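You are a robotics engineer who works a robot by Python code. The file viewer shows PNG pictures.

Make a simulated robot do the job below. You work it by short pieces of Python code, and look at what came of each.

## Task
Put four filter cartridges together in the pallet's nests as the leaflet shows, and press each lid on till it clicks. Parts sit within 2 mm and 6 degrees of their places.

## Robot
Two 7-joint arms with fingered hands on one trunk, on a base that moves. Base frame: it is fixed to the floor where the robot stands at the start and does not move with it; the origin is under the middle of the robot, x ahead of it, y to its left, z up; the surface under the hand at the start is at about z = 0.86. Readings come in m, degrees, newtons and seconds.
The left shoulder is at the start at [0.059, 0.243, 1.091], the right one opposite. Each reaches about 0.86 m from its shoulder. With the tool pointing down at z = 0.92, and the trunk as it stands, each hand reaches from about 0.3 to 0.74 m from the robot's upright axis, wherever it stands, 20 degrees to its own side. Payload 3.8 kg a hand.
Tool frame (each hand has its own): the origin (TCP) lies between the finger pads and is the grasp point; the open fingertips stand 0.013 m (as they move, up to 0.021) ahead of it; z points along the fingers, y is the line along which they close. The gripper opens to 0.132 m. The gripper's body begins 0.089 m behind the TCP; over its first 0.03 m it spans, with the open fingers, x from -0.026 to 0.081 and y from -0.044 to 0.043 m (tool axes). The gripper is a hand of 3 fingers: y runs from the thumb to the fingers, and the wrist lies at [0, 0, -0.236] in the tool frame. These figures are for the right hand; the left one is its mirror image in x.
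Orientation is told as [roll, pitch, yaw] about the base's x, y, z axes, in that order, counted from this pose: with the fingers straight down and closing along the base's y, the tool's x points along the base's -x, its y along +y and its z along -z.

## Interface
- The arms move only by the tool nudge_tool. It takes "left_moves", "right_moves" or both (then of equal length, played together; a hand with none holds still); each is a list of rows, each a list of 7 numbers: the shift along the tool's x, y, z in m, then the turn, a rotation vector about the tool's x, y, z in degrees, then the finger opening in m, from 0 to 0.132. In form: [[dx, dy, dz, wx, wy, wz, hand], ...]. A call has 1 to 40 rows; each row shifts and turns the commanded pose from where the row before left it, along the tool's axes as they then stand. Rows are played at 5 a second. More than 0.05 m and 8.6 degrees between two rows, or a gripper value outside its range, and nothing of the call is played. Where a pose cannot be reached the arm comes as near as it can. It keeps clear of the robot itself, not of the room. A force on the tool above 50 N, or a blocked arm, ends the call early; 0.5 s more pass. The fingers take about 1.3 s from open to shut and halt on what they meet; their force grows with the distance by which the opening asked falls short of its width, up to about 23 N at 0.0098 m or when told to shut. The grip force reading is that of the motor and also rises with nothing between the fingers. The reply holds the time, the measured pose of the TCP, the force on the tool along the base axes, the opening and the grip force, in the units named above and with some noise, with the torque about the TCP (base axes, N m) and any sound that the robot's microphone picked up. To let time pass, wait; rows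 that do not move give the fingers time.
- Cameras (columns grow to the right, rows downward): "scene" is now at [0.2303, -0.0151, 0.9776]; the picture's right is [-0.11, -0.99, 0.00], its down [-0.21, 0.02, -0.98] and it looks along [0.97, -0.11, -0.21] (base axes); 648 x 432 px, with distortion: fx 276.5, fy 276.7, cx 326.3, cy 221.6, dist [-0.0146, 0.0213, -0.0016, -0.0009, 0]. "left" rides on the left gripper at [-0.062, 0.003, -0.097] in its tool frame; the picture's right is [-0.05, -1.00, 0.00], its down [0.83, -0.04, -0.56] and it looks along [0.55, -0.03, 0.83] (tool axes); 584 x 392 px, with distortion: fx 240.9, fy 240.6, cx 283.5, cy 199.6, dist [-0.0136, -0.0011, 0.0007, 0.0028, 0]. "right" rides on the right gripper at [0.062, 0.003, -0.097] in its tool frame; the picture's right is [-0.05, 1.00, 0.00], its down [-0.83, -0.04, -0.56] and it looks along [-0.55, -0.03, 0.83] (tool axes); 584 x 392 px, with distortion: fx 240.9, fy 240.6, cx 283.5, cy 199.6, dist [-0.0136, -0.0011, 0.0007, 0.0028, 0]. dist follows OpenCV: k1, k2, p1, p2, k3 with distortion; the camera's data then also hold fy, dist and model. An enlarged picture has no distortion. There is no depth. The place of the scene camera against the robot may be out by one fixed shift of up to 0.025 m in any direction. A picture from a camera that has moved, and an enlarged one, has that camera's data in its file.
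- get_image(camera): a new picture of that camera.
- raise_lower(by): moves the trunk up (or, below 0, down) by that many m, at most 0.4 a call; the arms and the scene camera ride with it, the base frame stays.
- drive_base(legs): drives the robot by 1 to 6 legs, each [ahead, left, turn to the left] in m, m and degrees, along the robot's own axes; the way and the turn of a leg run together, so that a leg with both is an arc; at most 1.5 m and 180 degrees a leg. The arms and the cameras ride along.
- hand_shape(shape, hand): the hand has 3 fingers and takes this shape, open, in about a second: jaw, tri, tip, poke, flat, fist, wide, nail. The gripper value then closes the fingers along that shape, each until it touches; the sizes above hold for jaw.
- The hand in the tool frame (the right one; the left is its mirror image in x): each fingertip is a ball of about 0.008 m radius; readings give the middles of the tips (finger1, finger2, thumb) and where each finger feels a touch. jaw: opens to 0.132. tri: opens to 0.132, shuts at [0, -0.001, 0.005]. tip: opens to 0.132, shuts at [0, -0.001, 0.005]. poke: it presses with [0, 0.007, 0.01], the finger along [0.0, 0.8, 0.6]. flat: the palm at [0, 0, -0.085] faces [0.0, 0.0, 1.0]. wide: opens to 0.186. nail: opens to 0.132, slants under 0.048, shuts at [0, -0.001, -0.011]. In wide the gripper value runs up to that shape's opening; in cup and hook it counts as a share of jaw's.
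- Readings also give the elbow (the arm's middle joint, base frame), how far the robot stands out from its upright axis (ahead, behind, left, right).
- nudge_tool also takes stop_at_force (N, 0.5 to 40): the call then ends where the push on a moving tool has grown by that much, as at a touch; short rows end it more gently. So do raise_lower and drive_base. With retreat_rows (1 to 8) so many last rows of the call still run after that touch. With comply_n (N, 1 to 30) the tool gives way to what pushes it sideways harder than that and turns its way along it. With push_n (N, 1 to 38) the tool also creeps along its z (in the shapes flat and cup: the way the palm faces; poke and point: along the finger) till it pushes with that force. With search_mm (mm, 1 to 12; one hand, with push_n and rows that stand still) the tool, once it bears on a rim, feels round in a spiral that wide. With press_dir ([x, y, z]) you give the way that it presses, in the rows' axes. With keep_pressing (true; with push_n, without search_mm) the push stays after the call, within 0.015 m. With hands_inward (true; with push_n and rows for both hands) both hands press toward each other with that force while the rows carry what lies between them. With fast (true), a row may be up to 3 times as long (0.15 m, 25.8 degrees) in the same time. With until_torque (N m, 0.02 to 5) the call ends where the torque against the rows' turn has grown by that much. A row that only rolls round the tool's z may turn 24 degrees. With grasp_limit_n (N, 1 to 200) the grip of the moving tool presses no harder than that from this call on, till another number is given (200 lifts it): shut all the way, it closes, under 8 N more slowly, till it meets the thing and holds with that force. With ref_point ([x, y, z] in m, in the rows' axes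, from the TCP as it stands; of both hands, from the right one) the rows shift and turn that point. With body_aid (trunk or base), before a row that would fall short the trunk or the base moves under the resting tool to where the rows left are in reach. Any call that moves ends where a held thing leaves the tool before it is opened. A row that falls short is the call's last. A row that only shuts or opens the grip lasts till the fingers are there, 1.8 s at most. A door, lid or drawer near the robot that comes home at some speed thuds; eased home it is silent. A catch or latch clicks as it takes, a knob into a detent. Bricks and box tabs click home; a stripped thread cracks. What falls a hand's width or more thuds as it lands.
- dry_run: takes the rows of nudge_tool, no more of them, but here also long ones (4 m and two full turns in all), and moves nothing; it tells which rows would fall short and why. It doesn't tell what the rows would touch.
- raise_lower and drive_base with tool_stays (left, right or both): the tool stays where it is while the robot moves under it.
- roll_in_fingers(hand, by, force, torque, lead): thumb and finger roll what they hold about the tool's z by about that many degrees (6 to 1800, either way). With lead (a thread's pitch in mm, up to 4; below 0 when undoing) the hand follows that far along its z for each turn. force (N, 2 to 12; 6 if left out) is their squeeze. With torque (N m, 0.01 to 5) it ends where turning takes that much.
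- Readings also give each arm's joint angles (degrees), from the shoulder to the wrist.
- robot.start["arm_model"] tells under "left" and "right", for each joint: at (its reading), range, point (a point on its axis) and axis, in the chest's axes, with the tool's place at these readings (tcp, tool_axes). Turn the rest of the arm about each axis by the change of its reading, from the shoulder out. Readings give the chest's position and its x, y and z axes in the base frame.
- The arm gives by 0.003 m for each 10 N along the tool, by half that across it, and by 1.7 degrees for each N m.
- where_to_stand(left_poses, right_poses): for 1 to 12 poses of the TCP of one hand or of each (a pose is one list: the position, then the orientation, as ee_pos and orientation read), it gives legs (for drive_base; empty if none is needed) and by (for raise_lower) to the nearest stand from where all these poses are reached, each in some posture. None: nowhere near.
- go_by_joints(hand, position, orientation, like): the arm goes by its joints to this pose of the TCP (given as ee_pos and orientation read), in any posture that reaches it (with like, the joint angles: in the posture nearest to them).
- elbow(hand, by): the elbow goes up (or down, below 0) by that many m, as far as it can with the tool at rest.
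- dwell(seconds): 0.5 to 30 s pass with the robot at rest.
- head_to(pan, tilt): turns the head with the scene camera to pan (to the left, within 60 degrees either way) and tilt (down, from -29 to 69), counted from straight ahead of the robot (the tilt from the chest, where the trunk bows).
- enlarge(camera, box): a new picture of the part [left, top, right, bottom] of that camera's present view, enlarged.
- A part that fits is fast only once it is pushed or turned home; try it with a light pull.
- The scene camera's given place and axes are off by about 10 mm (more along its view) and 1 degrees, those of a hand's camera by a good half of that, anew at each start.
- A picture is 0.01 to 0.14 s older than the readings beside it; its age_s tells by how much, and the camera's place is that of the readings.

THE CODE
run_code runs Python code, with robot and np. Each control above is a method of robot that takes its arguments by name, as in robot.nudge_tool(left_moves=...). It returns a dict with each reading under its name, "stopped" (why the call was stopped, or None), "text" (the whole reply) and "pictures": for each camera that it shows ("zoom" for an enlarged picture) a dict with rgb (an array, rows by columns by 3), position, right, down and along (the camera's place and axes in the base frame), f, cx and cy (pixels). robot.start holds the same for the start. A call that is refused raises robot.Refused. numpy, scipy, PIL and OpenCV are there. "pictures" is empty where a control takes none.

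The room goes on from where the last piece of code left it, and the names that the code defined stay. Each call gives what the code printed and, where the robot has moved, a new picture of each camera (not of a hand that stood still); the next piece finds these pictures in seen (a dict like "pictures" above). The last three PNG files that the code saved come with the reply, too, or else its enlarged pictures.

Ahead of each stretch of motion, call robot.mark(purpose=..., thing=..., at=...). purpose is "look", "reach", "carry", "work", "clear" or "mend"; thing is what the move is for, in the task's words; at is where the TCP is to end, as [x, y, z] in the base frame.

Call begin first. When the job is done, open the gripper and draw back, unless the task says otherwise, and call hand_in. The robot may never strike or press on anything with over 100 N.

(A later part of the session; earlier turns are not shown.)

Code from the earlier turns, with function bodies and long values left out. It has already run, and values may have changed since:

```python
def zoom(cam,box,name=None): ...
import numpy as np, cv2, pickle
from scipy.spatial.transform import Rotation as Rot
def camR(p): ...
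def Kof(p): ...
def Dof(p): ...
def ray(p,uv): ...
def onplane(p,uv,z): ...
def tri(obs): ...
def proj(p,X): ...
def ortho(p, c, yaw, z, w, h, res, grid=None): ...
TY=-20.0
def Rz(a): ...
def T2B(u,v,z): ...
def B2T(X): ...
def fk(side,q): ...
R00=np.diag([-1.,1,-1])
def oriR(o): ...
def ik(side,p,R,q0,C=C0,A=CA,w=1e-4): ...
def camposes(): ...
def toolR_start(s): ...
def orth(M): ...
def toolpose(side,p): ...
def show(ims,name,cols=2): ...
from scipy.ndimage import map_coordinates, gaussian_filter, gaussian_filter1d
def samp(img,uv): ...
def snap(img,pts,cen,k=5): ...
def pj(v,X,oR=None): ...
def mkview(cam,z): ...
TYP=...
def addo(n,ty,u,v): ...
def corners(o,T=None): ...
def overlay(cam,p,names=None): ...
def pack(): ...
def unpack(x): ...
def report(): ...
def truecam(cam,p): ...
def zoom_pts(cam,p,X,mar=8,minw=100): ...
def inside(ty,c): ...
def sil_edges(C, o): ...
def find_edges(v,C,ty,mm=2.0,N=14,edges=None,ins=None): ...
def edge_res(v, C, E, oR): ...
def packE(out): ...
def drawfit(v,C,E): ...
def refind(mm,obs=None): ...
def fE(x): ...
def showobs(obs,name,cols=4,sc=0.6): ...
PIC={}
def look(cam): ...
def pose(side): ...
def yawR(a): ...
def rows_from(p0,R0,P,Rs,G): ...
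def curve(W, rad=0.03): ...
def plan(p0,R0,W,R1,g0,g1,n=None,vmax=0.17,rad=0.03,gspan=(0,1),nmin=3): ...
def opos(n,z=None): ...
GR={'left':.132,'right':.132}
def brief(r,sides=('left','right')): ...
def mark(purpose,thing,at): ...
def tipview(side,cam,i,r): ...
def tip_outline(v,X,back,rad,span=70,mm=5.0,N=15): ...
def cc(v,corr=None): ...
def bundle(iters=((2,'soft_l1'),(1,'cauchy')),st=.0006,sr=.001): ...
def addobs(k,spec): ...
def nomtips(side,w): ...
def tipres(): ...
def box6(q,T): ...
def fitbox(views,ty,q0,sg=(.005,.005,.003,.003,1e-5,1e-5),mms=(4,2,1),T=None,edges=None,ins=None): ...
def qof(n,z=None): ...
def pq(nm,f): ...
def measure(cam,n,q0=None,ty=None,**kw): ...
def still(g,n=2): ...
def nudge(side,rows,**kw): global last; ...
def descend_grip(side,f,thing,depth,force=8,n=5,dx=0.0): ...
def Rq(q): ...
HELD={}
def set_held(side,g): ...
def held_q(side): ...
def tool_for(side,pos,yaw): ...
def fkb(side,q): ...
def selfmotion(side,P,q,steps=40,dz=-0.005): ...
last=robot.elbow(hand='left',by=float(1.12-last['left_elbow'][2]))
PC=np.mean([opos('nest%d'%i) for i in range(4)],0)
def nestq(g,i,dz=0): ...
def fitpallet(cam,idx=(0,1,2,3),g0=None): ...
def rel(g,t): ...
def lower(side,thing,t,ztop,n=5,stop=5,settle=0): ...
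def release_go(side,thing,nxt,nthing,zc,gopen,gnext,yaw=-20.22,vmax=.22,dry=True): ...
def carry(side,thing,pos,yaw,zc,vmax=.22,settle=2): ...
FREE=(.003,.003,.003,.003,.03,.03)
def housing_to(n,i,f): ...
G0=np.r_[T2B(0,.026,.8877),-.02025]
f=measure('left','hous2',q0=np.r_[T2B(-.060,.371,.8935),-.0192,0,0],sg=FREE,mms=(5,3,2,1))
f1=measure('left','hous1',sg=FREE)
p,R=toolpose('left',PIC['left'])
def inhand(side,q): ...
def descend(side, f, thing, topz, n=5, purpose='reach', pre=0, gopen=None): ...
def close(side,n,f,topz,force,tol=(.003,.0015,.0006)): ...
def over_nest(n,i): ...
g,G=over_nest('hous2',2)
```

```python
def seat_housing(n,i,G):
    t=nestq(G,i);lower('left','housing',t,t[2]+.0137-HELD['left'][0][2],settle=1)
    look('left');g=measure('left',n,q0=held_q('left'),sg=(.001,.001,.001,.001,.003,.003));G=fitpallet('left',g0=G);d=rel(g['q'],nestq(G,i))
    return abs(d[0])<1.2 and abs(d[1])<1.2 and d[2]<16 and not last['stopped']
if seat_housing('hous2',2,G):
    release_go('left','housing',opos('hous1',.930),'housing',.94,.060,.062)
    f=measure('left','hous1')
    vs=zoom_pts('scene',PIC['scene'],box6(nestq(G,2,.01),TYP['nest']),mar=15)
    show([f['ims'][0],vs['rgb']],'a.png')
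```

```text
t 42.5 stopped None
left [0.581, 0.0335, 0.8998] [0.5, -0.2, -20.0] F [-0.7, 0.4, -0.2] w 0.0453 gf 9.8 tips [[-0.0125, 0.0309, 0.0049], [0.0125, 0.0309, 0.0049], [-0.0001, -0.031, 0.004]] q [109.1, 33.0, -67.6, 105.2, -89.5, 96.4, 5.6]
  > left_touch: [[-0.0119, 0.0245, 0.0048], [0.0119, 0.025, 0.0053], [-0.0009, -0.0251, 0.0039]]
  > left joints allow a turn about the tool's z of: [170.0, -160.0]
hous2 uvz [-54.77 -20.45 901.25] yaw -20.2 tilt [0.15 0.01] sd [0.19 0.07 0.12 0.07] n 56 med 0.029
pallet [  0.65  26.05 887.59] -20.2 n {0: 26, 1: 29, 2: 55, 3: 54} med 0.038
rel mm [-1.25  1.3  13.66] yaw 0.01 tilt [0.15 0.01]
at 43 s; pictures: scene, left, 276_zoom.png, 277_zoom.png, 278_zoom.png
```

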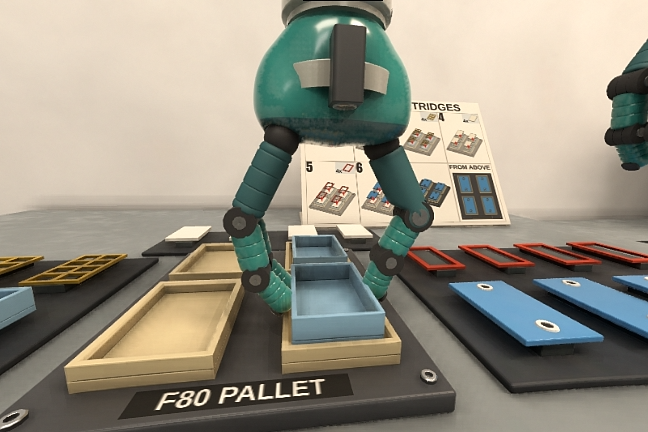

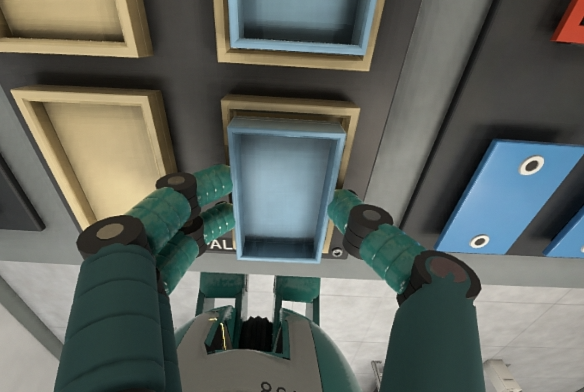

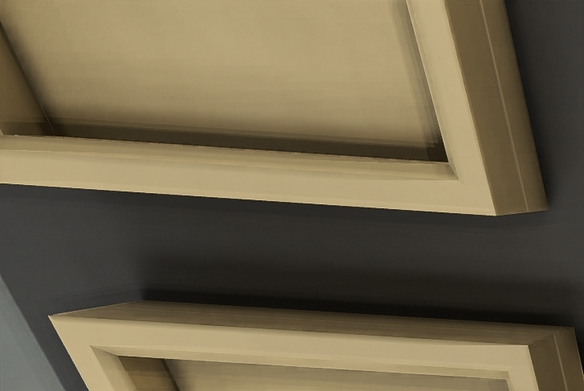

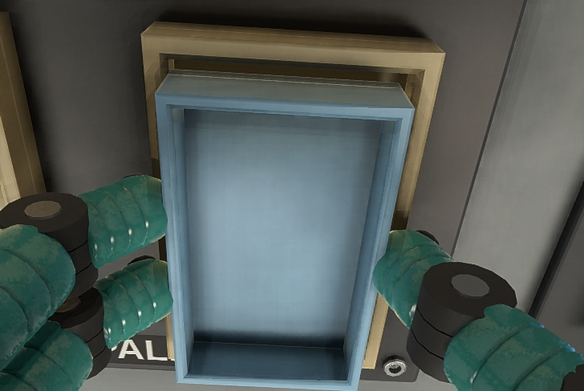

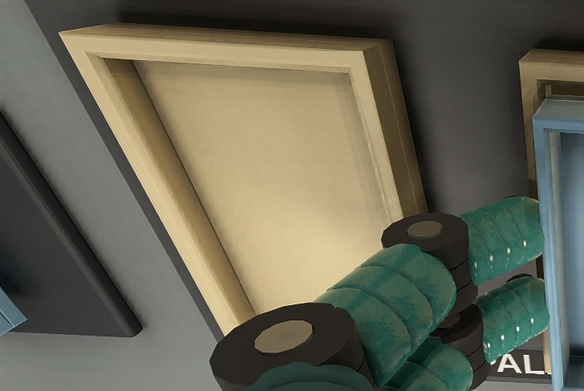

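```python
CMD={};LOG=[]
def nudge(side,rows,**kw):
    global last
    if side not in CMD: CMD[side]=toolpose(side,PIC[side])
    last=robot.nudge_tool(**{side+'_moves':rows},**kw);GR[side]=rows[-1][6]
    p,R=CMD[side]
    for r in rows: p=p+R@np.array(r[:3]);R=R@Rot.from_rotvec(np.radians(r[3:6])).as_matrix()
    CMD[side]=(p,R);pm,Rm=pose(side)
    if last['stopped'] or 'out of reach' in last['text']: CMD[side]=(pm,Rm)
    e=(pm-p)@Rz(TY)*1000;w=np.degrees(Rot.from_matrix(Rm@R.T).as_rotvec())@Rz(TY)
    LOG.append((side,last['t'],B2T(p),e,w,last[side+'_joint angles']));print('   [meas-cmd]',e.round(2),w.round(2))
    return last
def shift(side,dT,n=2,settle=2,w=(0,0,0),**kw):
    p,R=toolpose(side,PIC[side]);d=R.T@(Rz(TY)@np.array(dT))/n;ww=R.T@(Rz(TY)@np.array(w,float))/n
    nudge(side,[[float(x) for x in d]+[float(x) for x in ww]+[GR[side]]]*n+still(GR[side],settle),**kw)
mark('carry','housing',toolpose('left',PIC['left'])[0]+Rz(TY)@np.array([.0012,-.0012,0]))
shift('left',(.0012,-.0012,0),settle=1);brief(last,('left',))
g=measure('left','hous2',q0=held_q('left'),sg=(.001,.001,.001,.001,.003,.003));G=fitpallet('left',g0=G);d=rel(g['q'],nestq(G,2))
```

```text
[meas-cmd] [-0.42 -0.37  0.45] [-0.06  0.05 -0.02]
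t 43.2 stopped None
left [0.5806, 0.0311, 0.9007] [0.5, -0.2, -20.0] F [0.1, 0.6, -1.1] w 0.0453 gf 10.2 tips [[-0.0125, 0.0309, 0.0049], [0.0125, 0.0309, 0.0049], [-0.0001, -0.031, 0.004]] q [109.2, 32.8, -67.6, 104.7, -89.5, 96.4, 5.3]
  > left_touch: [[-0.0119, 0.0248, 0.0046], [0.0124, 0.0251, 0.0056], [0.0004, -0.0247, 0.004]]
  > left joints allow a turn about the tool's z of: [170.0, -160.0]
hous2 uvz [-53.88 -22.03 901.77] yaw -20.22 tilt [0.1  0.09] sd [0.19 0.07 0.12 0.07] n 56 med 0.023
pallet [  0.16  25.61 887.88] -20.19 n {0: 28, 1: 29, 2: 55, 3: 56} med 0.05
rel mm [ 0.12  0.18 13.89] yaw -0.02 tilt [0.1  0.09]
at 43 s; pictures: scene, 284_zoom.png, 285_zoom.png, 286_zoom.png
```

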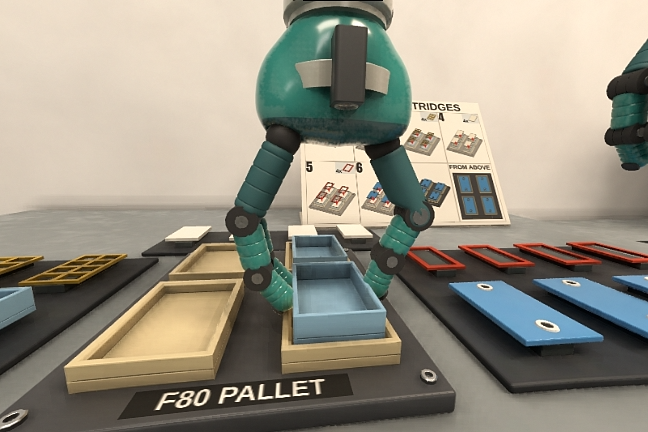

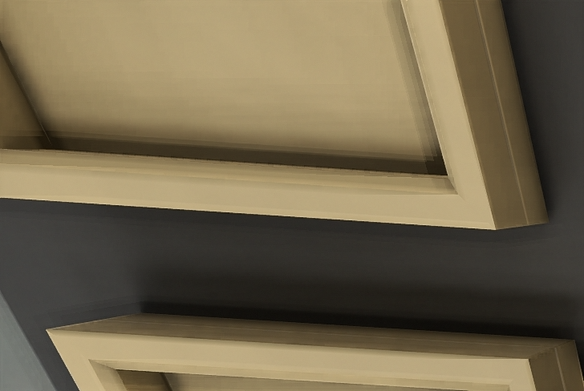

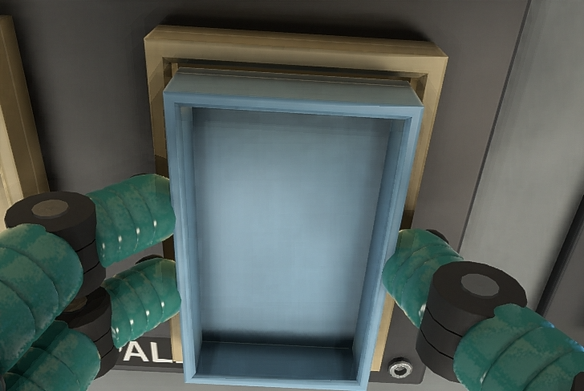

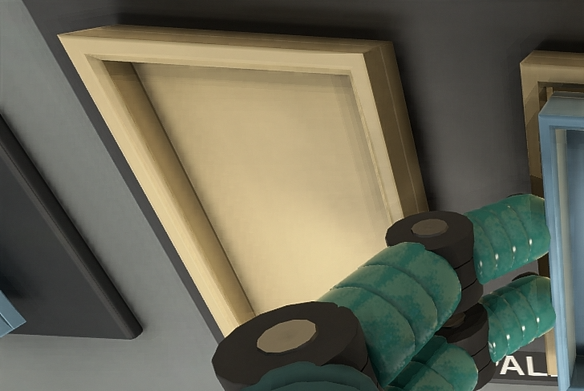

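```python
release_go('left','housing',opos('hous1',.928),'housing',.94,.060,.062)
f=measure('left','hous1')
vs=zoom_pts('scene',PIC['scene'],box6(nestq(G,2,.01),TYP['nest']),mar=15)
descend('left',f,'housing',.0010)
g=close('left','hous1',f,.0010,10,tol=(.003,.002,.001))
assert 0.043<last['left_grip_width']<0.052 and g['med']<.1
g,G=over_nest('hous1',1)
show([vs['rgb'],g['ims'][0]],'a.png')
```

```text
[meas-cmd] [-0.5  -0.43  0.45] [-0.07  0.04 -0.02]
   [meas-cmd] [ 0.33 -0.65 -0.73] [ 0.12 -0.12 -0.18]
t 47.3 stopped None
left [0.681, 0.3222, 0.928] [0.1, 0.0, -20.4] F [0.2, -0.2, 0.0] w 0.0606 gf 0.0 tips [[-0.0121, 0.0377, 0.0055], [0.0114, 0.0385, 0.005], [0.0004, -0.039, 0.0043]] q [88.9, 89.0, -52.3, 127.5, -79.3, 92.3, -28.5]
  > left_mean force: [0.21, -0.11, -0.1]
  > right_mean force: [-0.06, 0.17, -0.38]
  > left joints allow a turn about the tool's z of: [140.0, -200.0]
hous1 uvz [-60.51 286.29 892.59] yaw -20.23 tilt [-0. -0.] sd [0.03 0.02 0.06 0.05] n 102 med 0.026
   [meas-cmd] [ 1.36 -0.59  0.49] [-0.19 -0.14 -0.25]
hous1 uvz [-59.08 286.07 893.64] yaw -20.2 tilt [ 0.04 -0.07] sd [0.04 0.03 0.06 0.06] n 101 med 0.013
before closing [-0.48 -0.2   1.16] [-0.35 -0.06 -0.1 ]
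   [meas-cmd] [ 1.5  -0.43  0.74] [-0.17 -0.18 -0.24]
t 49.9 stopped None
left [0.6813, 0.3236, 0.8942] [-0.2, -0.1, -20.3] F [0.3, 0.1, 0.6] w 0.0458 gf 10.3 tips [[-0.0124, 0.0312, 0.0058], [0.0124, 0.0315, 0.0049], [-0.0007, -0.0304, 0.0035]] q [84.5, 88.6, -53.9, 128.2, -83.6, 88.2, -28.8]
  > left_mean force: [-0.03, 0.16, 0.04]
  > left_touch: [[-0.0126, 0.0244, 0.0048], [0.0108, 0.0246, 0.0054], [-0.0002, -0.0248, 0.0039]]
  > right_mean force: [0.07, 0.11, 0.13]
  > left joints allow a turn about the tool's z of: [140.0, -200.0]
hous1 uvz [-59.07 286.81 894.67] yaw -20.24 tilt [-0.1  -0.11] sd [0.04 0.03 0.08 0.06] n 83 med 0.012
in hand mm [-0.34  0.37  0.38] rot [-0.19 -0.05 -0.05]
   [meas-cmd] [-0.99 -1.41  0.1 ] [-0.2   0.09 -0.24]
t 52.6 stopped None
left [0.7137, 0.0836, 0.9144] [-0.3, 0.3, -20.3] F [-0.3, 0.1, 0.8] w 0.0458 gf 9.8 tips [[-0.0124, 0.0312, 0.0058], [0.0124, 0.0315, 0.0049], [-0.0007, -0.0304, 0.0035]] q [105.5, 44.6, -63.1, 93.1, -90.1, 98.5, -19.0]
  > left_mean force: [-0.49, 0.24, -0.29]
  > left_touch: [[-0.0119, 0.0251, 0.0051], [0.0108, 0.025, 0.005], [0.0005, -0.0252, 0.0037]]
  > right_mean force: [0.28, 0.15, -0.24]
  > left joints allow a turn about the tool's z of: [150.0, -190.0]
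at-target mm [-1.5454 -0.5674 -1.6205] [ 0.06  0.27 -0.01]
hous1 uvz [ 52.74  73.18 913.96] yaw -20.27 tilt [-0.01  0.4 ] sd [0.04 0.03 0.08 0.07] n 87 med 0.02
in hand mm [-0.41  0.36  0.5 ] rot [-0.22  0.08 -0.03]
pallet [ -0.24  27.11 887.88] -20.17 n {0: 43, 1: 44, 2: 18, 3: 72} med 0.044
rel mm [-1.15 -1.78 26.08] yaw -0.11 tilt [-0.01  0.4 ]
at 53 s; pictures: scene, left, a.png
```

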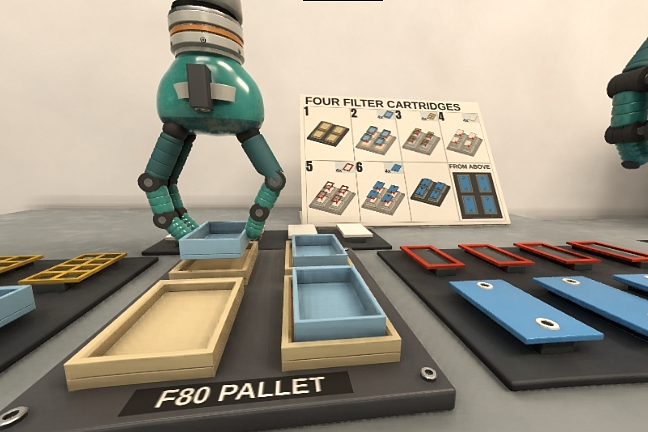

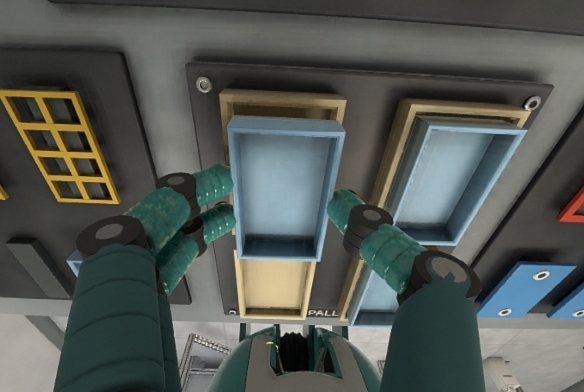

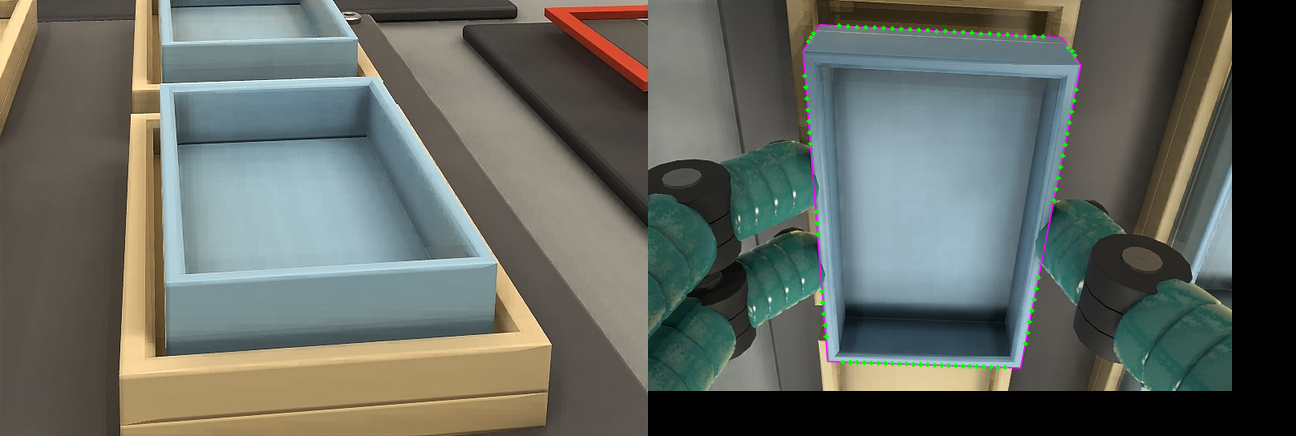

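```python
def seat_housing(n,i,G):
    t=nestq(G,i);lower('left','housing',t,t[2]+.0137-HELD['left'][0][2],settle=1,n=4)
    for k in range(2):
        if last['stopped']: return False
        g=measure('left',n,q0=held_q('left'),sg=(.001,.001,.001,.001,.003,.003));G=fitpallet('left',g0=G);d=rel(g['q'],nestq(G,i))
        if abs(d[0])<.8 and abs(d[1])<.8 and d[2]<16: return True
        shift('left',(-d[0]/1000,-d[1]/1000,min(0,14.3-d[2])/1000),settle=1)
    return False
assert seat_housing('hous1',1,G)
release_go('left','housing',opos('hous0',.928),'housing',.935,.060,.062)
f=measure('left','hous0')
vs=zoom_pts('scene',PIC['scene'],box6(nestq(G,1,.01),TYP['nest']),mar=15)
descend('left',f,'housing',.0010)
g=close('left','hous0',f,.0010,10,tol=(.003,.002,.001))
assert 0.043<last['left_grip_width']<0.052 and g['med']<.1
g,G=over_nest('hous0',3)
show([vs['rgb'],g['ims'][0]],'a.png')
```

```text
[meas-cmd] [-0.16 -1.27 -2.  ] [-0.25 -0.13 -0.34]
t 53.8 stopped None
left [0.7156, 0.0852, 0.8996] [-0.3, -0.2, -20.3] F [-0.3, 0.7, -0.8] w 0.0459 gf 10.5 tips [[-0.0124, 0.0312, 0.0058], [0.0124, 0.0315, 0.0049], [-0.0007, -0.0304, 0.0035]] q [104.0, 45.0, -63.7, 93.8, -91.6, 97.1, -19.1]
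  > left_touch: [[-0.0115, 0.0249, 0.0057], [0.0116, 0.0248, 0.0048], [-0.0006, -0.0246, 0.0049]]
  > left joints allow a turn about the tool's z of: [150.0, -190.0]
hous1 uvz [ 51.76  74.47 896.57] yaw -20.26 tilt [-0.01 -0.49] sd [0.07 0.05 0.15 0.09] n 79 med 0.042
pallet [  0.26  25.93 886.21] -20.21 n {0: 39, 1: 54, 2: 22, 3: 77} med 0.065
rel mm [-2.68  0.74 10.36] yaw -0.04 tilt [-0.01 -0.49]
   [meas-cmd] [-1.   -1.96 -2.17] [-0.21 -0.01 -0.37]
hous1 uvz [ 54.15  73.5  897.39] yaw -20.15 tilt [-0.03 -0.47] sd [0.06 0.05 0.14 0.09] n 83 med 0.043
pallet [  0.88  25.11 886.48] -20.22 n {0: 38, 1: 55, 2: 20, 3: 78} med 0.059
rel mm [-0.92  0.6  10.91] yaw 0.07 tilt [-0.03 -0.47]
   [meas-cmd] [-2.45 -2.44 -0.51] [-0.23  0.13 -0.3 ]
Traceback (most recent call last):
  File "code49", line 10, in <module>
    assert seat_housing('hous1',1,G)
           ~~~~~~~~~~~~^^^^^^^^^^^^^
AssertionError
at 55 s; pictures: scene, left, 327_zoom.png, 328_zoom.png, 329_zoom.png
```

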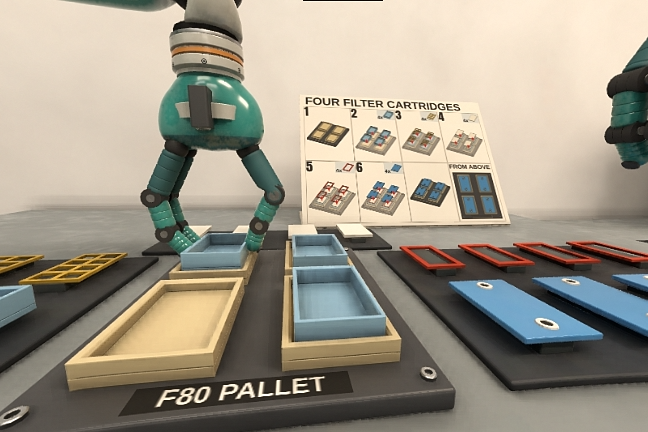

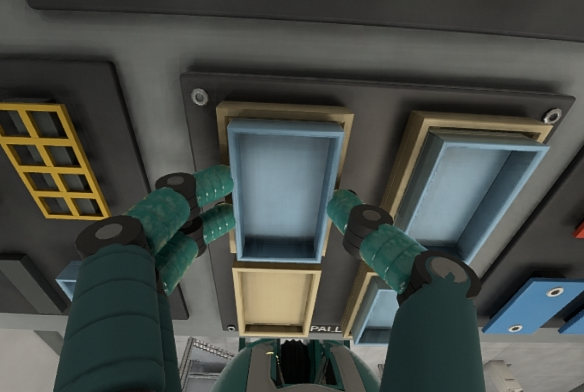

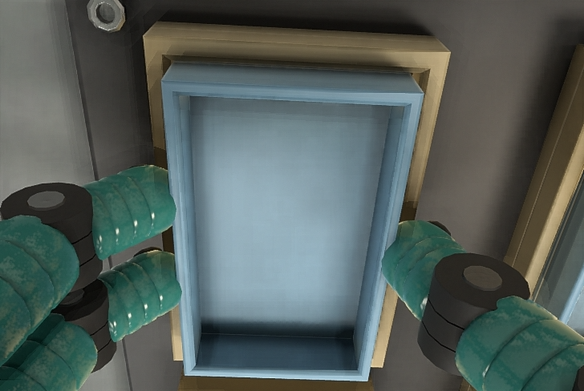

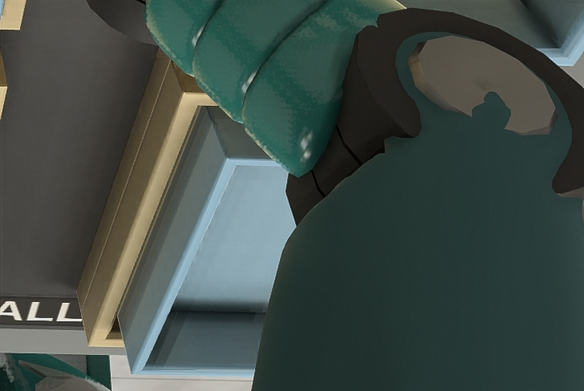

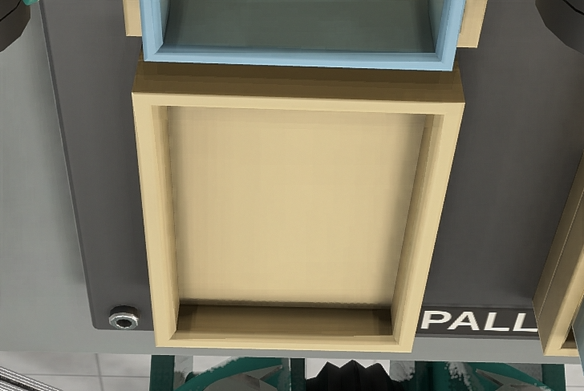

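```python
brief(last,('left',))
TOPE=[(0,1),(1,2),(2,3)]
hq=held_q('left')
g=measure('left','hous1',q0=hq,sg=(.001,.001,.001,.001,.003,.003),edges=TOPE,mms=(1,1))
G=fitpallet('left',g0=G);d=rel(g['q'],nestq(G,1));d=rel(hq,nestq(G,1))
show(g['ims'],'a.png',1)
```

```text
t 55.2 stopped None
left [0.7166, 0.0831, 0.8992] [-0.4, 0.0, -20.3] F [-2.5, 1.9, 0.7] w 0.0459 gf 9.9 tips [[-0.0124, 0.0312, 0.0058], [0.0124, 0.0315, 0.0049], [-0.0007, -0.0304, 0.0035]] q [104.2, 44.5, -63.8, 92.9, -91.5, 97.2, -19.5]
  > left_touch: [[-0.0125, 0.0251, 0.0046], [0.0107, 0.0244, 0.0052], [-0.0003, -0.0254, 0.0037]]
  > left joints allow a turn about the tool's z of: [150.0, -190.0]
hous1 uvz [ 54.48  72.74 900.34] yaw -20.02 tilt [-0.03  0.28] sd [0.19 0.07 0.12 0.08] n 56 med 0.031
pallet [  0.03  25.4  888.13] -20.09 n {0: 38, 1: 54, 2: 24, 3: 77} med 0.04
rel mm [ 0.38 -0.58 12.2 ] yaw 0.07 tilt [-0.03  0.28]
rel mm [ 1.95 -0.64 12.34] yaw -0.13 tilt [-0.03  0.04]
at 55 s; pictures: a.png
```

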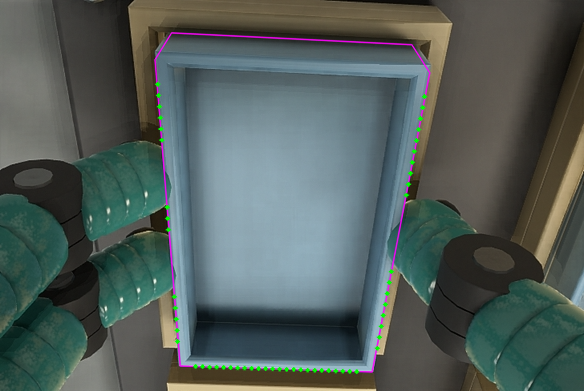

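```python
def seat_housing(n,i,G):
    t=nestq(G,i);lower('left','housing',t,t[2]+.0137-HELD['left'][0][2],settle=1,n=4)
    if last['stopped']: return False
    g=measure('left',n,q0=held_q('left'),sg=(.001,.001,.001,.001,.003,.003),edges=TOPE,mms=(1,1));G=fitpallet('left',g0=G);d=rel(g['q'],nestq(G,i))
    return abs(d[0])<1.3 and abs(d[1])<1.3 and d[2]<15.5
release_go('left','housing',opos('hous0',.928),'housing',.935,.060,.062)
f=measure('left','hous0')
vs=zoom_pts('scene',PIC['scene'],box6(nestq(G,1,.01),TYP['nest']),mar=15)
descend('left',f,'housing',.0010)
g=close('left','hous0',f,.0010,10,tol=(.003,.002,.001))
assert 0.043<last['left_grip_width']<0.052 and g['med']<.1
g,G=over_nest('hous0',3)
show([vs['rgb'],g['ims'][0]],'a.png')
```

```text
[meas-cmd] [-0.24 -2.25  0.01] [-0.33 -0.04 -0.38]
   [meas-cmd] [-0.38 -1.22 -0.74] [-0.06  0.09 -0.01]
t 58.4 stopped None
left [0.6541, 0.2488, 0.9273] [0.3, -0.1, -19.8] F [0.1, 0.6, -0.1] w 0.0602 gf 0.1 tips [[-0.0118, 0.0385, 0.005], [0.0121, 0.0378, 0.0053], [-0.0004, -0.0395, 0.004]] q [95.5, 74.0, -55.1, 127.2, -81.3, 96.6, -13.5]
  > left_mean force: [0.09, 0.05, 0.05]
  > right_mean force: [0.08, -0.07, 0.29]
  > left joints allow a turn about the tool's z of: [160.0, -180.0]
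hous0 uvz [-60.46 205.23 893.08] yaw -20.31 tilt [-0. -0.] sd [0.03 0.02 0.06 0.05] n 102 med 0.021
   [meas-cmd] [-0.38 -0.11  0.03] [ 0.13  0.04 -0.11]
hous0 uvz [-60.04 206.89 893.09] yaw -20.27 tilt [ 0.01 -0.1 ] sd [0.04 0.03 0.07 0.06] n 100 med 0.011
before closing [-0.35  0.52  1.75] [ 0.18 -0.06 -0.14]
   [meas-cmd] [-0.12 -0.13  0.4 ] [ 0.13  0.02 -0.11]
t 61.3 stopped None
left [0.6536, 0.2481, 0.8947] [0.3, 0.0, -20.5] F [0.1, -0.2, -0.4] w 0.0464 gf 10.1 tips [[-0.0122, 0.0312, 0.0047], [0.012, 0.0304, 0.0053], [-0.0006, -0.0313, 0.0035]] q [91.8, 73.1, -57.0, 128.1, -86.2, 93.9, -13.8]
  > left_mean force: [0.05, -0.13, 0.21]
  > left_touch: [[-0.0121, 0.0253, 0.0057], [0.0103, 0.0249, 0.0045], [0.0004, -0.0251, 0.004]]
  > right_mean force: [-0.04, -0.03, -0.09]
  > left joints allow a turn about the tool's z of: [150.0, -180.0]
hous0 uvz [-59.96 206.95 893.21] yaw -20.3 tilt [-0.35 -0.09] sd [0.04 0.03 0.08 0.06] n 86 med 0.012
in hand mm [-0.17  0.58  2.01] rot [ 0.54 -0.03 -0.11]
   [meas-cmd] [-1.44 -1.92  8.44] [ 0.11  0.15 -0.14]
t 63.3 stopped stopped in row 8 (left hand): the held thing left the tool; the commanded pose is now the measured one
left [0.6135, 0.1193, 0.9257] [0.4, 0.1, -20.5] F [0.4, 0.5, 0.7] w 0.0244 gf 0.1 tips [[-0.0115, 0.0215, 0.0049], [0.0118, 0.0211, 0.0052], [-0.0003, -0.0203, 0.0036]] q [106.0, 49.1, -61.9, 116.8, -84.6, 99.0, 1.1]
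  > left joints allow a turn about the tool's z of: [170.0, -170.0]
  > stopped in row 8 (left hand): the held thing left the tool; the commanded pose is now the measured one
at-target mm [-0.9979 -1.6109  8.3423] [ 0.01  0.13 -0.02]
Traceback (most recent call last):
  File "code51", line 13, in <module>
    g,G=over_nest('hous0',3)
        ~~~~~~~~~^^^^^^^^^^^
  File "code45", line 4, in over_nest
    if last['stopped']: raise RuntimeError('stopped')
                        ^^^^^^^^^^^^^^^^^^^^^^^^^^^^^
RuntimeError: stopped
at 63 s; pictures: scene, left, 346_zoom.png, 350_zoom.png, 354_zoom.png
```

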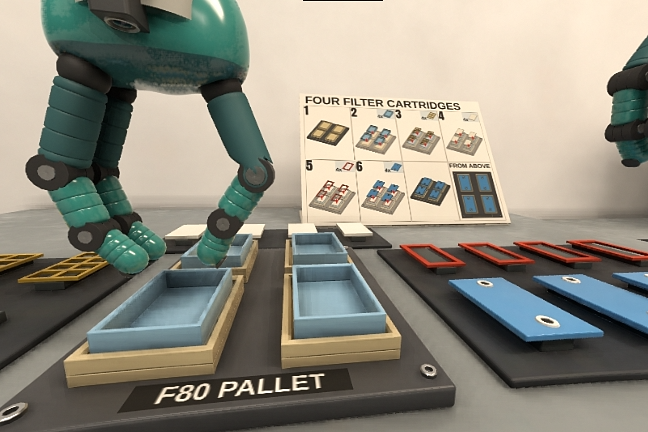

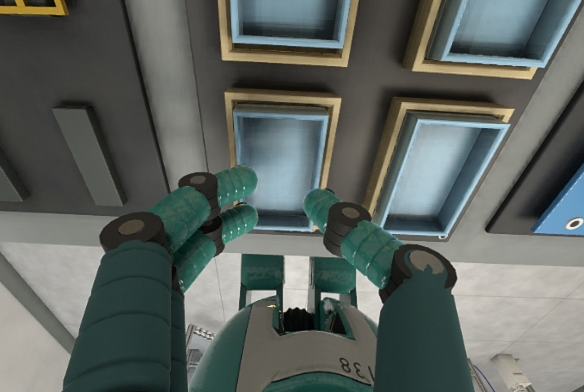

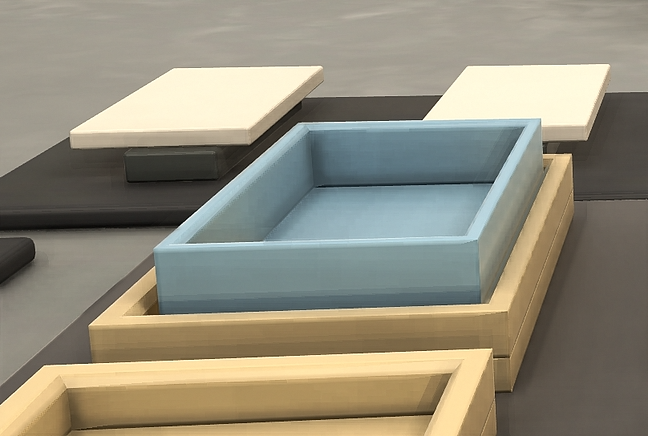

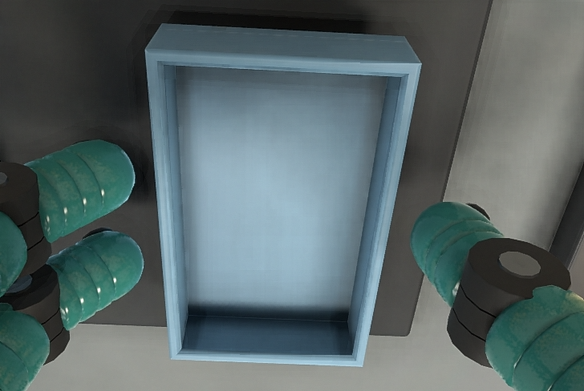

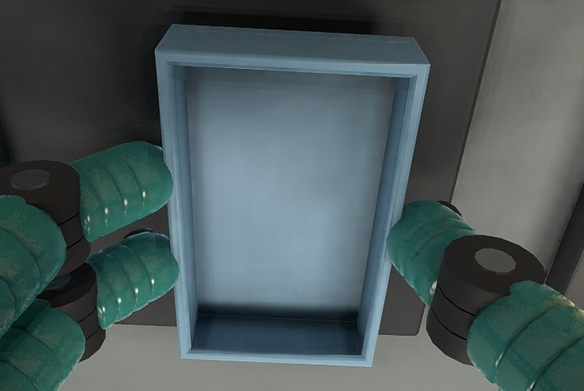

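```python
look('left');look('scene')
G=fitpallet('left',g0=G0);Gs=fitpallet('scene',g0=np.r_[PC,-.0202])
ims=[]
def seated_edges(C,o):
    cen=C.mean(0);vis=[];E=[]
    for i in range(4):
        j=(i+1)%4;m=(C[i]+C[j]+C[i+4]+C[j+4])/4;vis.append((o-m)@(m-cen)>0)
    for i in range(4):
        if not vis[i]: E.append((i,(i+1)%4))
        if vis[i]!=vis[i-1]: E.append((i,i+4))
    return E
HS=dict(L=.080,W=.050,t=.008)
for cam,GG in (('left',G),('scene',Gs)):
  for i in (3,2,1,0):
    q=nestq(GG,i,.0097)
    try:
        h=measure(cam,'n%d'%i,q0=q,ty='hous',T=HS,sg=(.001,.001,.002,.001,.01,.01),edges=seated_edges(box6(q,HS),PIC[cam]['position']),mms=(2,1));rel(h['q'],nestq(GG,i));ims+=h['ims']
    except Exception as ex: print(i,ex)
show(ims,'a.png',3)
```

```text
pallet [ -1.11  26.26 887.95] -20.2 n {0: 28, 1: 30, 2: 51, 3: 64} med 0.03
pallet [ -2.33  24.16 886.85] -20.14 n {0: 24, 1: 8, 2: 15, 3: 28} med 0.058
n3 uvz [-56.07  74.81 896.84] yaw -19.78 tilt [-0.11 -0.03] sd [0.36 0.13 0.19 0.12] n 45 med 0.027
rel mm [-1.12  0.36  8.89] yaw 0.42 tilt [-0.11 -0.03]
n2 uvz [-55.89 -22.54 896.21] yaw -19.96 tilt [-0.26 -0.28] sd [0.18 0.17 0.17 0.25] n 54 med 0.009
rel mm [-0.61 -0.99  8.26] yaw 0.23 tilt [-0.26 -0.28]
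n1 uvz [ 53.05  73.27 897.26] yaw -19.98 tilt [-0.02 -0.02] sd [0.95 0.49 0.49 0.78] n 5 med 0.015
rel mm [ 0.   -0.81  9.31] yaw 0.22 tilt [-0.02 -0.02]
n0 uvz [ 52.12 -22.   898.08] yaw -20.31 tilt [-0.01  0.1 ] sd [0.47 0.84 0.99 0.75] n 7 med 0.015
rel mm [-0.61 -0.08 10.12] yaw -0.11 tilt [-0.01  0.1 ]
n3 uvz [-56.64  72.56 896.24] yaw -20.29 tilt [-0.25 -0.1 ] sd [0.9  0.22 0.39 0.24] n 49 med 0.047
rel mm [-0.42  0.27  9.39] yaw -0.15 tilt [-0.25 -0.1 ]
n2 uvz [-56.05 -23.77 896.43] yaw -20.16 tilt [0.11 0.05] sd [0.23 0.1  0.24 0.07] n 55 med 0.027
rel mm [ 0.4  -0.05  9.58] yaw -0.02 tilt [0.11 0.05]
n1 uvz [ 52.36  71.66 896.52] yaw -18.25 tilt [ 0.75 -0.02] sd [0.97 0.11 0.45 0.24] n 21 med 0.04
rel mm [ 0.58 -0.36  9.67] yaw 1.89 tilt [ 0.75 -0.02]
n0 uvz [ 51.52 -24.87 896.09] yaw -19.95 tilt [-0.29 -0.08] sd [0.34 0.14 0.08 0.06] n 78 med 0.02
rel mm [-0.03 -0.9   9.24] yaw 0.19 tilt [-0.29 -0.08]
at 64 s; pictures: a.png
```

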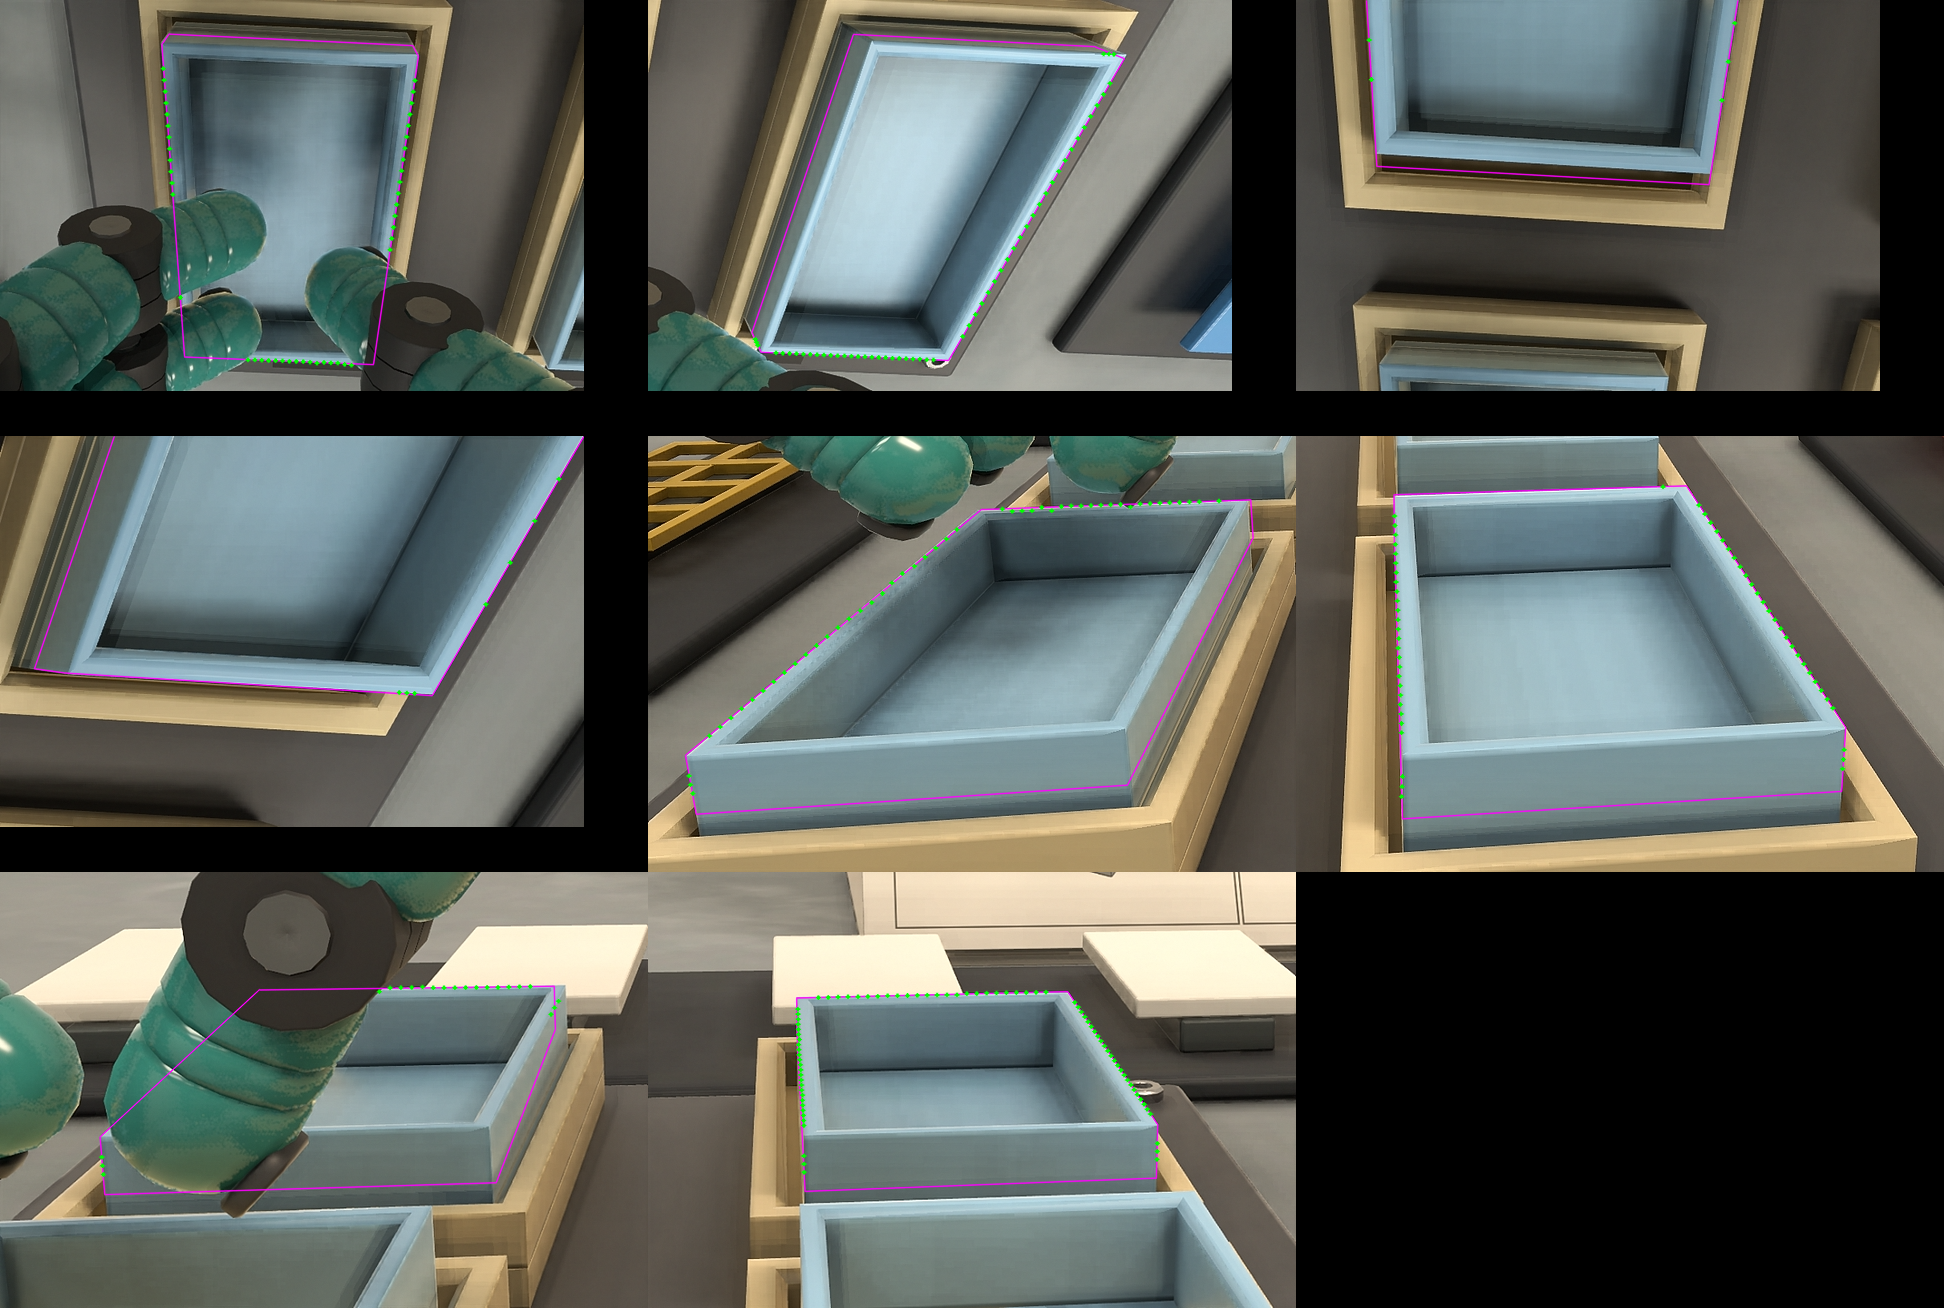

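```python
def rim_edges(v,C,mm=1.5,N=24):
    oR=cc(v);uv=pj(v,C,oR);cen=uv[:4].mean(0);H,W=v['rgb'].shape[:2];out=[]
    if 'f32' not in v: v['f32']=v['rgb'].astype(np.float32)
    for i in range(4):
        j=(i+1)%4;Lp=np.linalg.norm(uv[j]-uv[i]);t=(uv[j]-uv[i])/Lp;n=np.array([-t[1],t[0]])
        if n@(uv[i]-cen)<0:n=-n
        k=max(3,mm*1e-3*v['f']/np.linalg.norm(C[i]-oR[0]));s=np.arange(-k-4,k+4.01,0.5)
        for a in np.linspace(.06,.94,N):
            p=uv[i]+a*(uv[j]-uv[i]);P=p+s[:,None]*n
            if P[:,0].min()<2 or P[:,1].min()<2 or P[:,0].max()>W-3 or P[:,1].max()>H-3: continue
            PP=(P[None]+np.array([-2,-1,0,1,2.])[:,None,None]*t).astype(np.float32)
            pr=cv2.remap(v['f32'],PP[...,0],PP[...,1],cv2.INTER_LINEAR).mean(0)
            gr=-gaussian_filter1d(pr[:,2],1.5,order=1)
            ok=np.zeros(len(s),bool);bl=(pr[:,2]>pr[:,0]+18)&(pr[:,2]>pr[:,1])&(pr[:,2]>110);ok[7:-7]=bl[2:-12]
            gr2=np.where(ok,gr,-1);q=int(np.argmax(gr2))
            if gr2[q]<3 or gr[q]<gr[q-1] or gr[q]<gr[q+1]: continue
            co=pr[q+6]
            if co[1]-co[0]>14 and co[1]>co[2]+3: continue
            dq=.5*(gr[q-1]-gr[q+1])/(gr[q-1]-2*gr[q]+gr[q+1]-1e-9)
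            out.append((i,j,p+n*(s[q]+.5*dq)))
    return out
_fe=find_edges
def find_edges(v,C,ty,mm=2.0,N=14,edges=None,ins=None):
    return rim_edges(v,C,mm,N) if ty=='rim' else _fe(v,C,ty,mm,N,edges,ins)
TYP['rim']=dict(L=.080,W=.050,t=.0001)
HZ=.0094
def rim(cam,G,i):
    h=measure(cam,'rim%d'%i,q0=nestq(G,i,HZ),ty='rim',sg=(.001,.001,.0002,.0007,1e-5,1e-5),mms=(1.5,.8,.6));rel(h['q'],nestq(G,i));return h
ims=[]
for i in range(4): ims+=rim('left',G,i)['ims']
def goto(side,thing,nxt,zc,gnext,yaw=-20.22,vmax=.22,purpose='reach',gspan=(.1,.7)):
    p,R=CMD.get(side) or toolpose(side,PIC[side])
    W=[np.r_[nxt[:2],max(zc,nxt[2])],nxt]
    if zc>p[2]+.004: W=[np.r_[p[:2],zc]]+W
    rows=plan(p,R,W,yawR(yaw),GR[side],gnext,vmax=vmax,rad=.03,gspan=gspan)
    tx=robot.dry_run(**{side+'_moves':rows})['text']
    if 'every row' not in tx: raise RuntimeError(tx)
    mark(purpose,thing,nxt);nudge(side,rows+still(gnext,2));brief(last,(side,));look('scene')
GR['left']=.024
goto('left','grid',opos('grid0',.910),.928,.053)
f=measure('left','grid0');ims+=f['ims']
show(ims,'a.png',3)
```

```text
rim0 uvz [ 52.1  -22.66 897.34] yaw -20.04 tilt [ 0. -0.] sd [0.06 0.14 0.17 0.11] n 33 med 0.005
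rel mm [-0.62 -0.74  9.38] yaw 0.16 tilt [ 0. -0.]
rim1 uvz [ 53.05  73.19 897.32] yaw -20.07 tilt [-0. -0.] sd [0.94 0.43 0.18 0.57] n 6 med 0.02
rel mm [ 0.   -0.88  9.37] yaw 0.12 tilt [-0. -0.]
rim2 uvz [-54.86 -21.68 897.23] yaw -20.28 tilt [-0. -0.] sd [0.06 0.05 0.07 0.06] n 90 med 0.034
rel mm [ 0.42 -0.13  9.27] yaw -0.09 tilt [-0. -0.]
rim3 uvz [-55.78  74.81 897.21] yaw -19.71 tilt [ 0. -0.] sd [0.04 0.04 0.08 0.09] n 67 med 0.034
rel mm [-0.83  0.35  9.26] yaw 0.48 tilt [ 0. -0.]
   [meas-cmd] [-0.76  0.18 -0.81] [-0.16 -0.02 -0.12]
t 66.0 stopped None
left [0.7658, 0.2049, 0.9081] [-0.3, -0.2, -20.5] F [-0.4, 0.2, -0.3] w 0.0523 gf 0.2 tips [[-0.0122, 0.0341, 0.0048], [0.0122, 0.0342, 0.0059], [-0.0005, -0.0345, 0.0042]] q [98.1, 63.7, -59.8, 100.4, -88.5, 96.9, -31.4]
  > left_mean force: [0.47, 0.41, -0.26]
  > right_mean force: [-0.1, -0.19, -0.23]
  > left joints allow a turn about the tool's z of: [140.0, -200.0]
grid0 uvz [ 58.68 206.36 878.92] yaw -20.17 tilt [0. 0.] sd [0.04 0.03 0.08 0.06] n 89 med 0.011
at 66 s; pictures: scene, left, a.png
```

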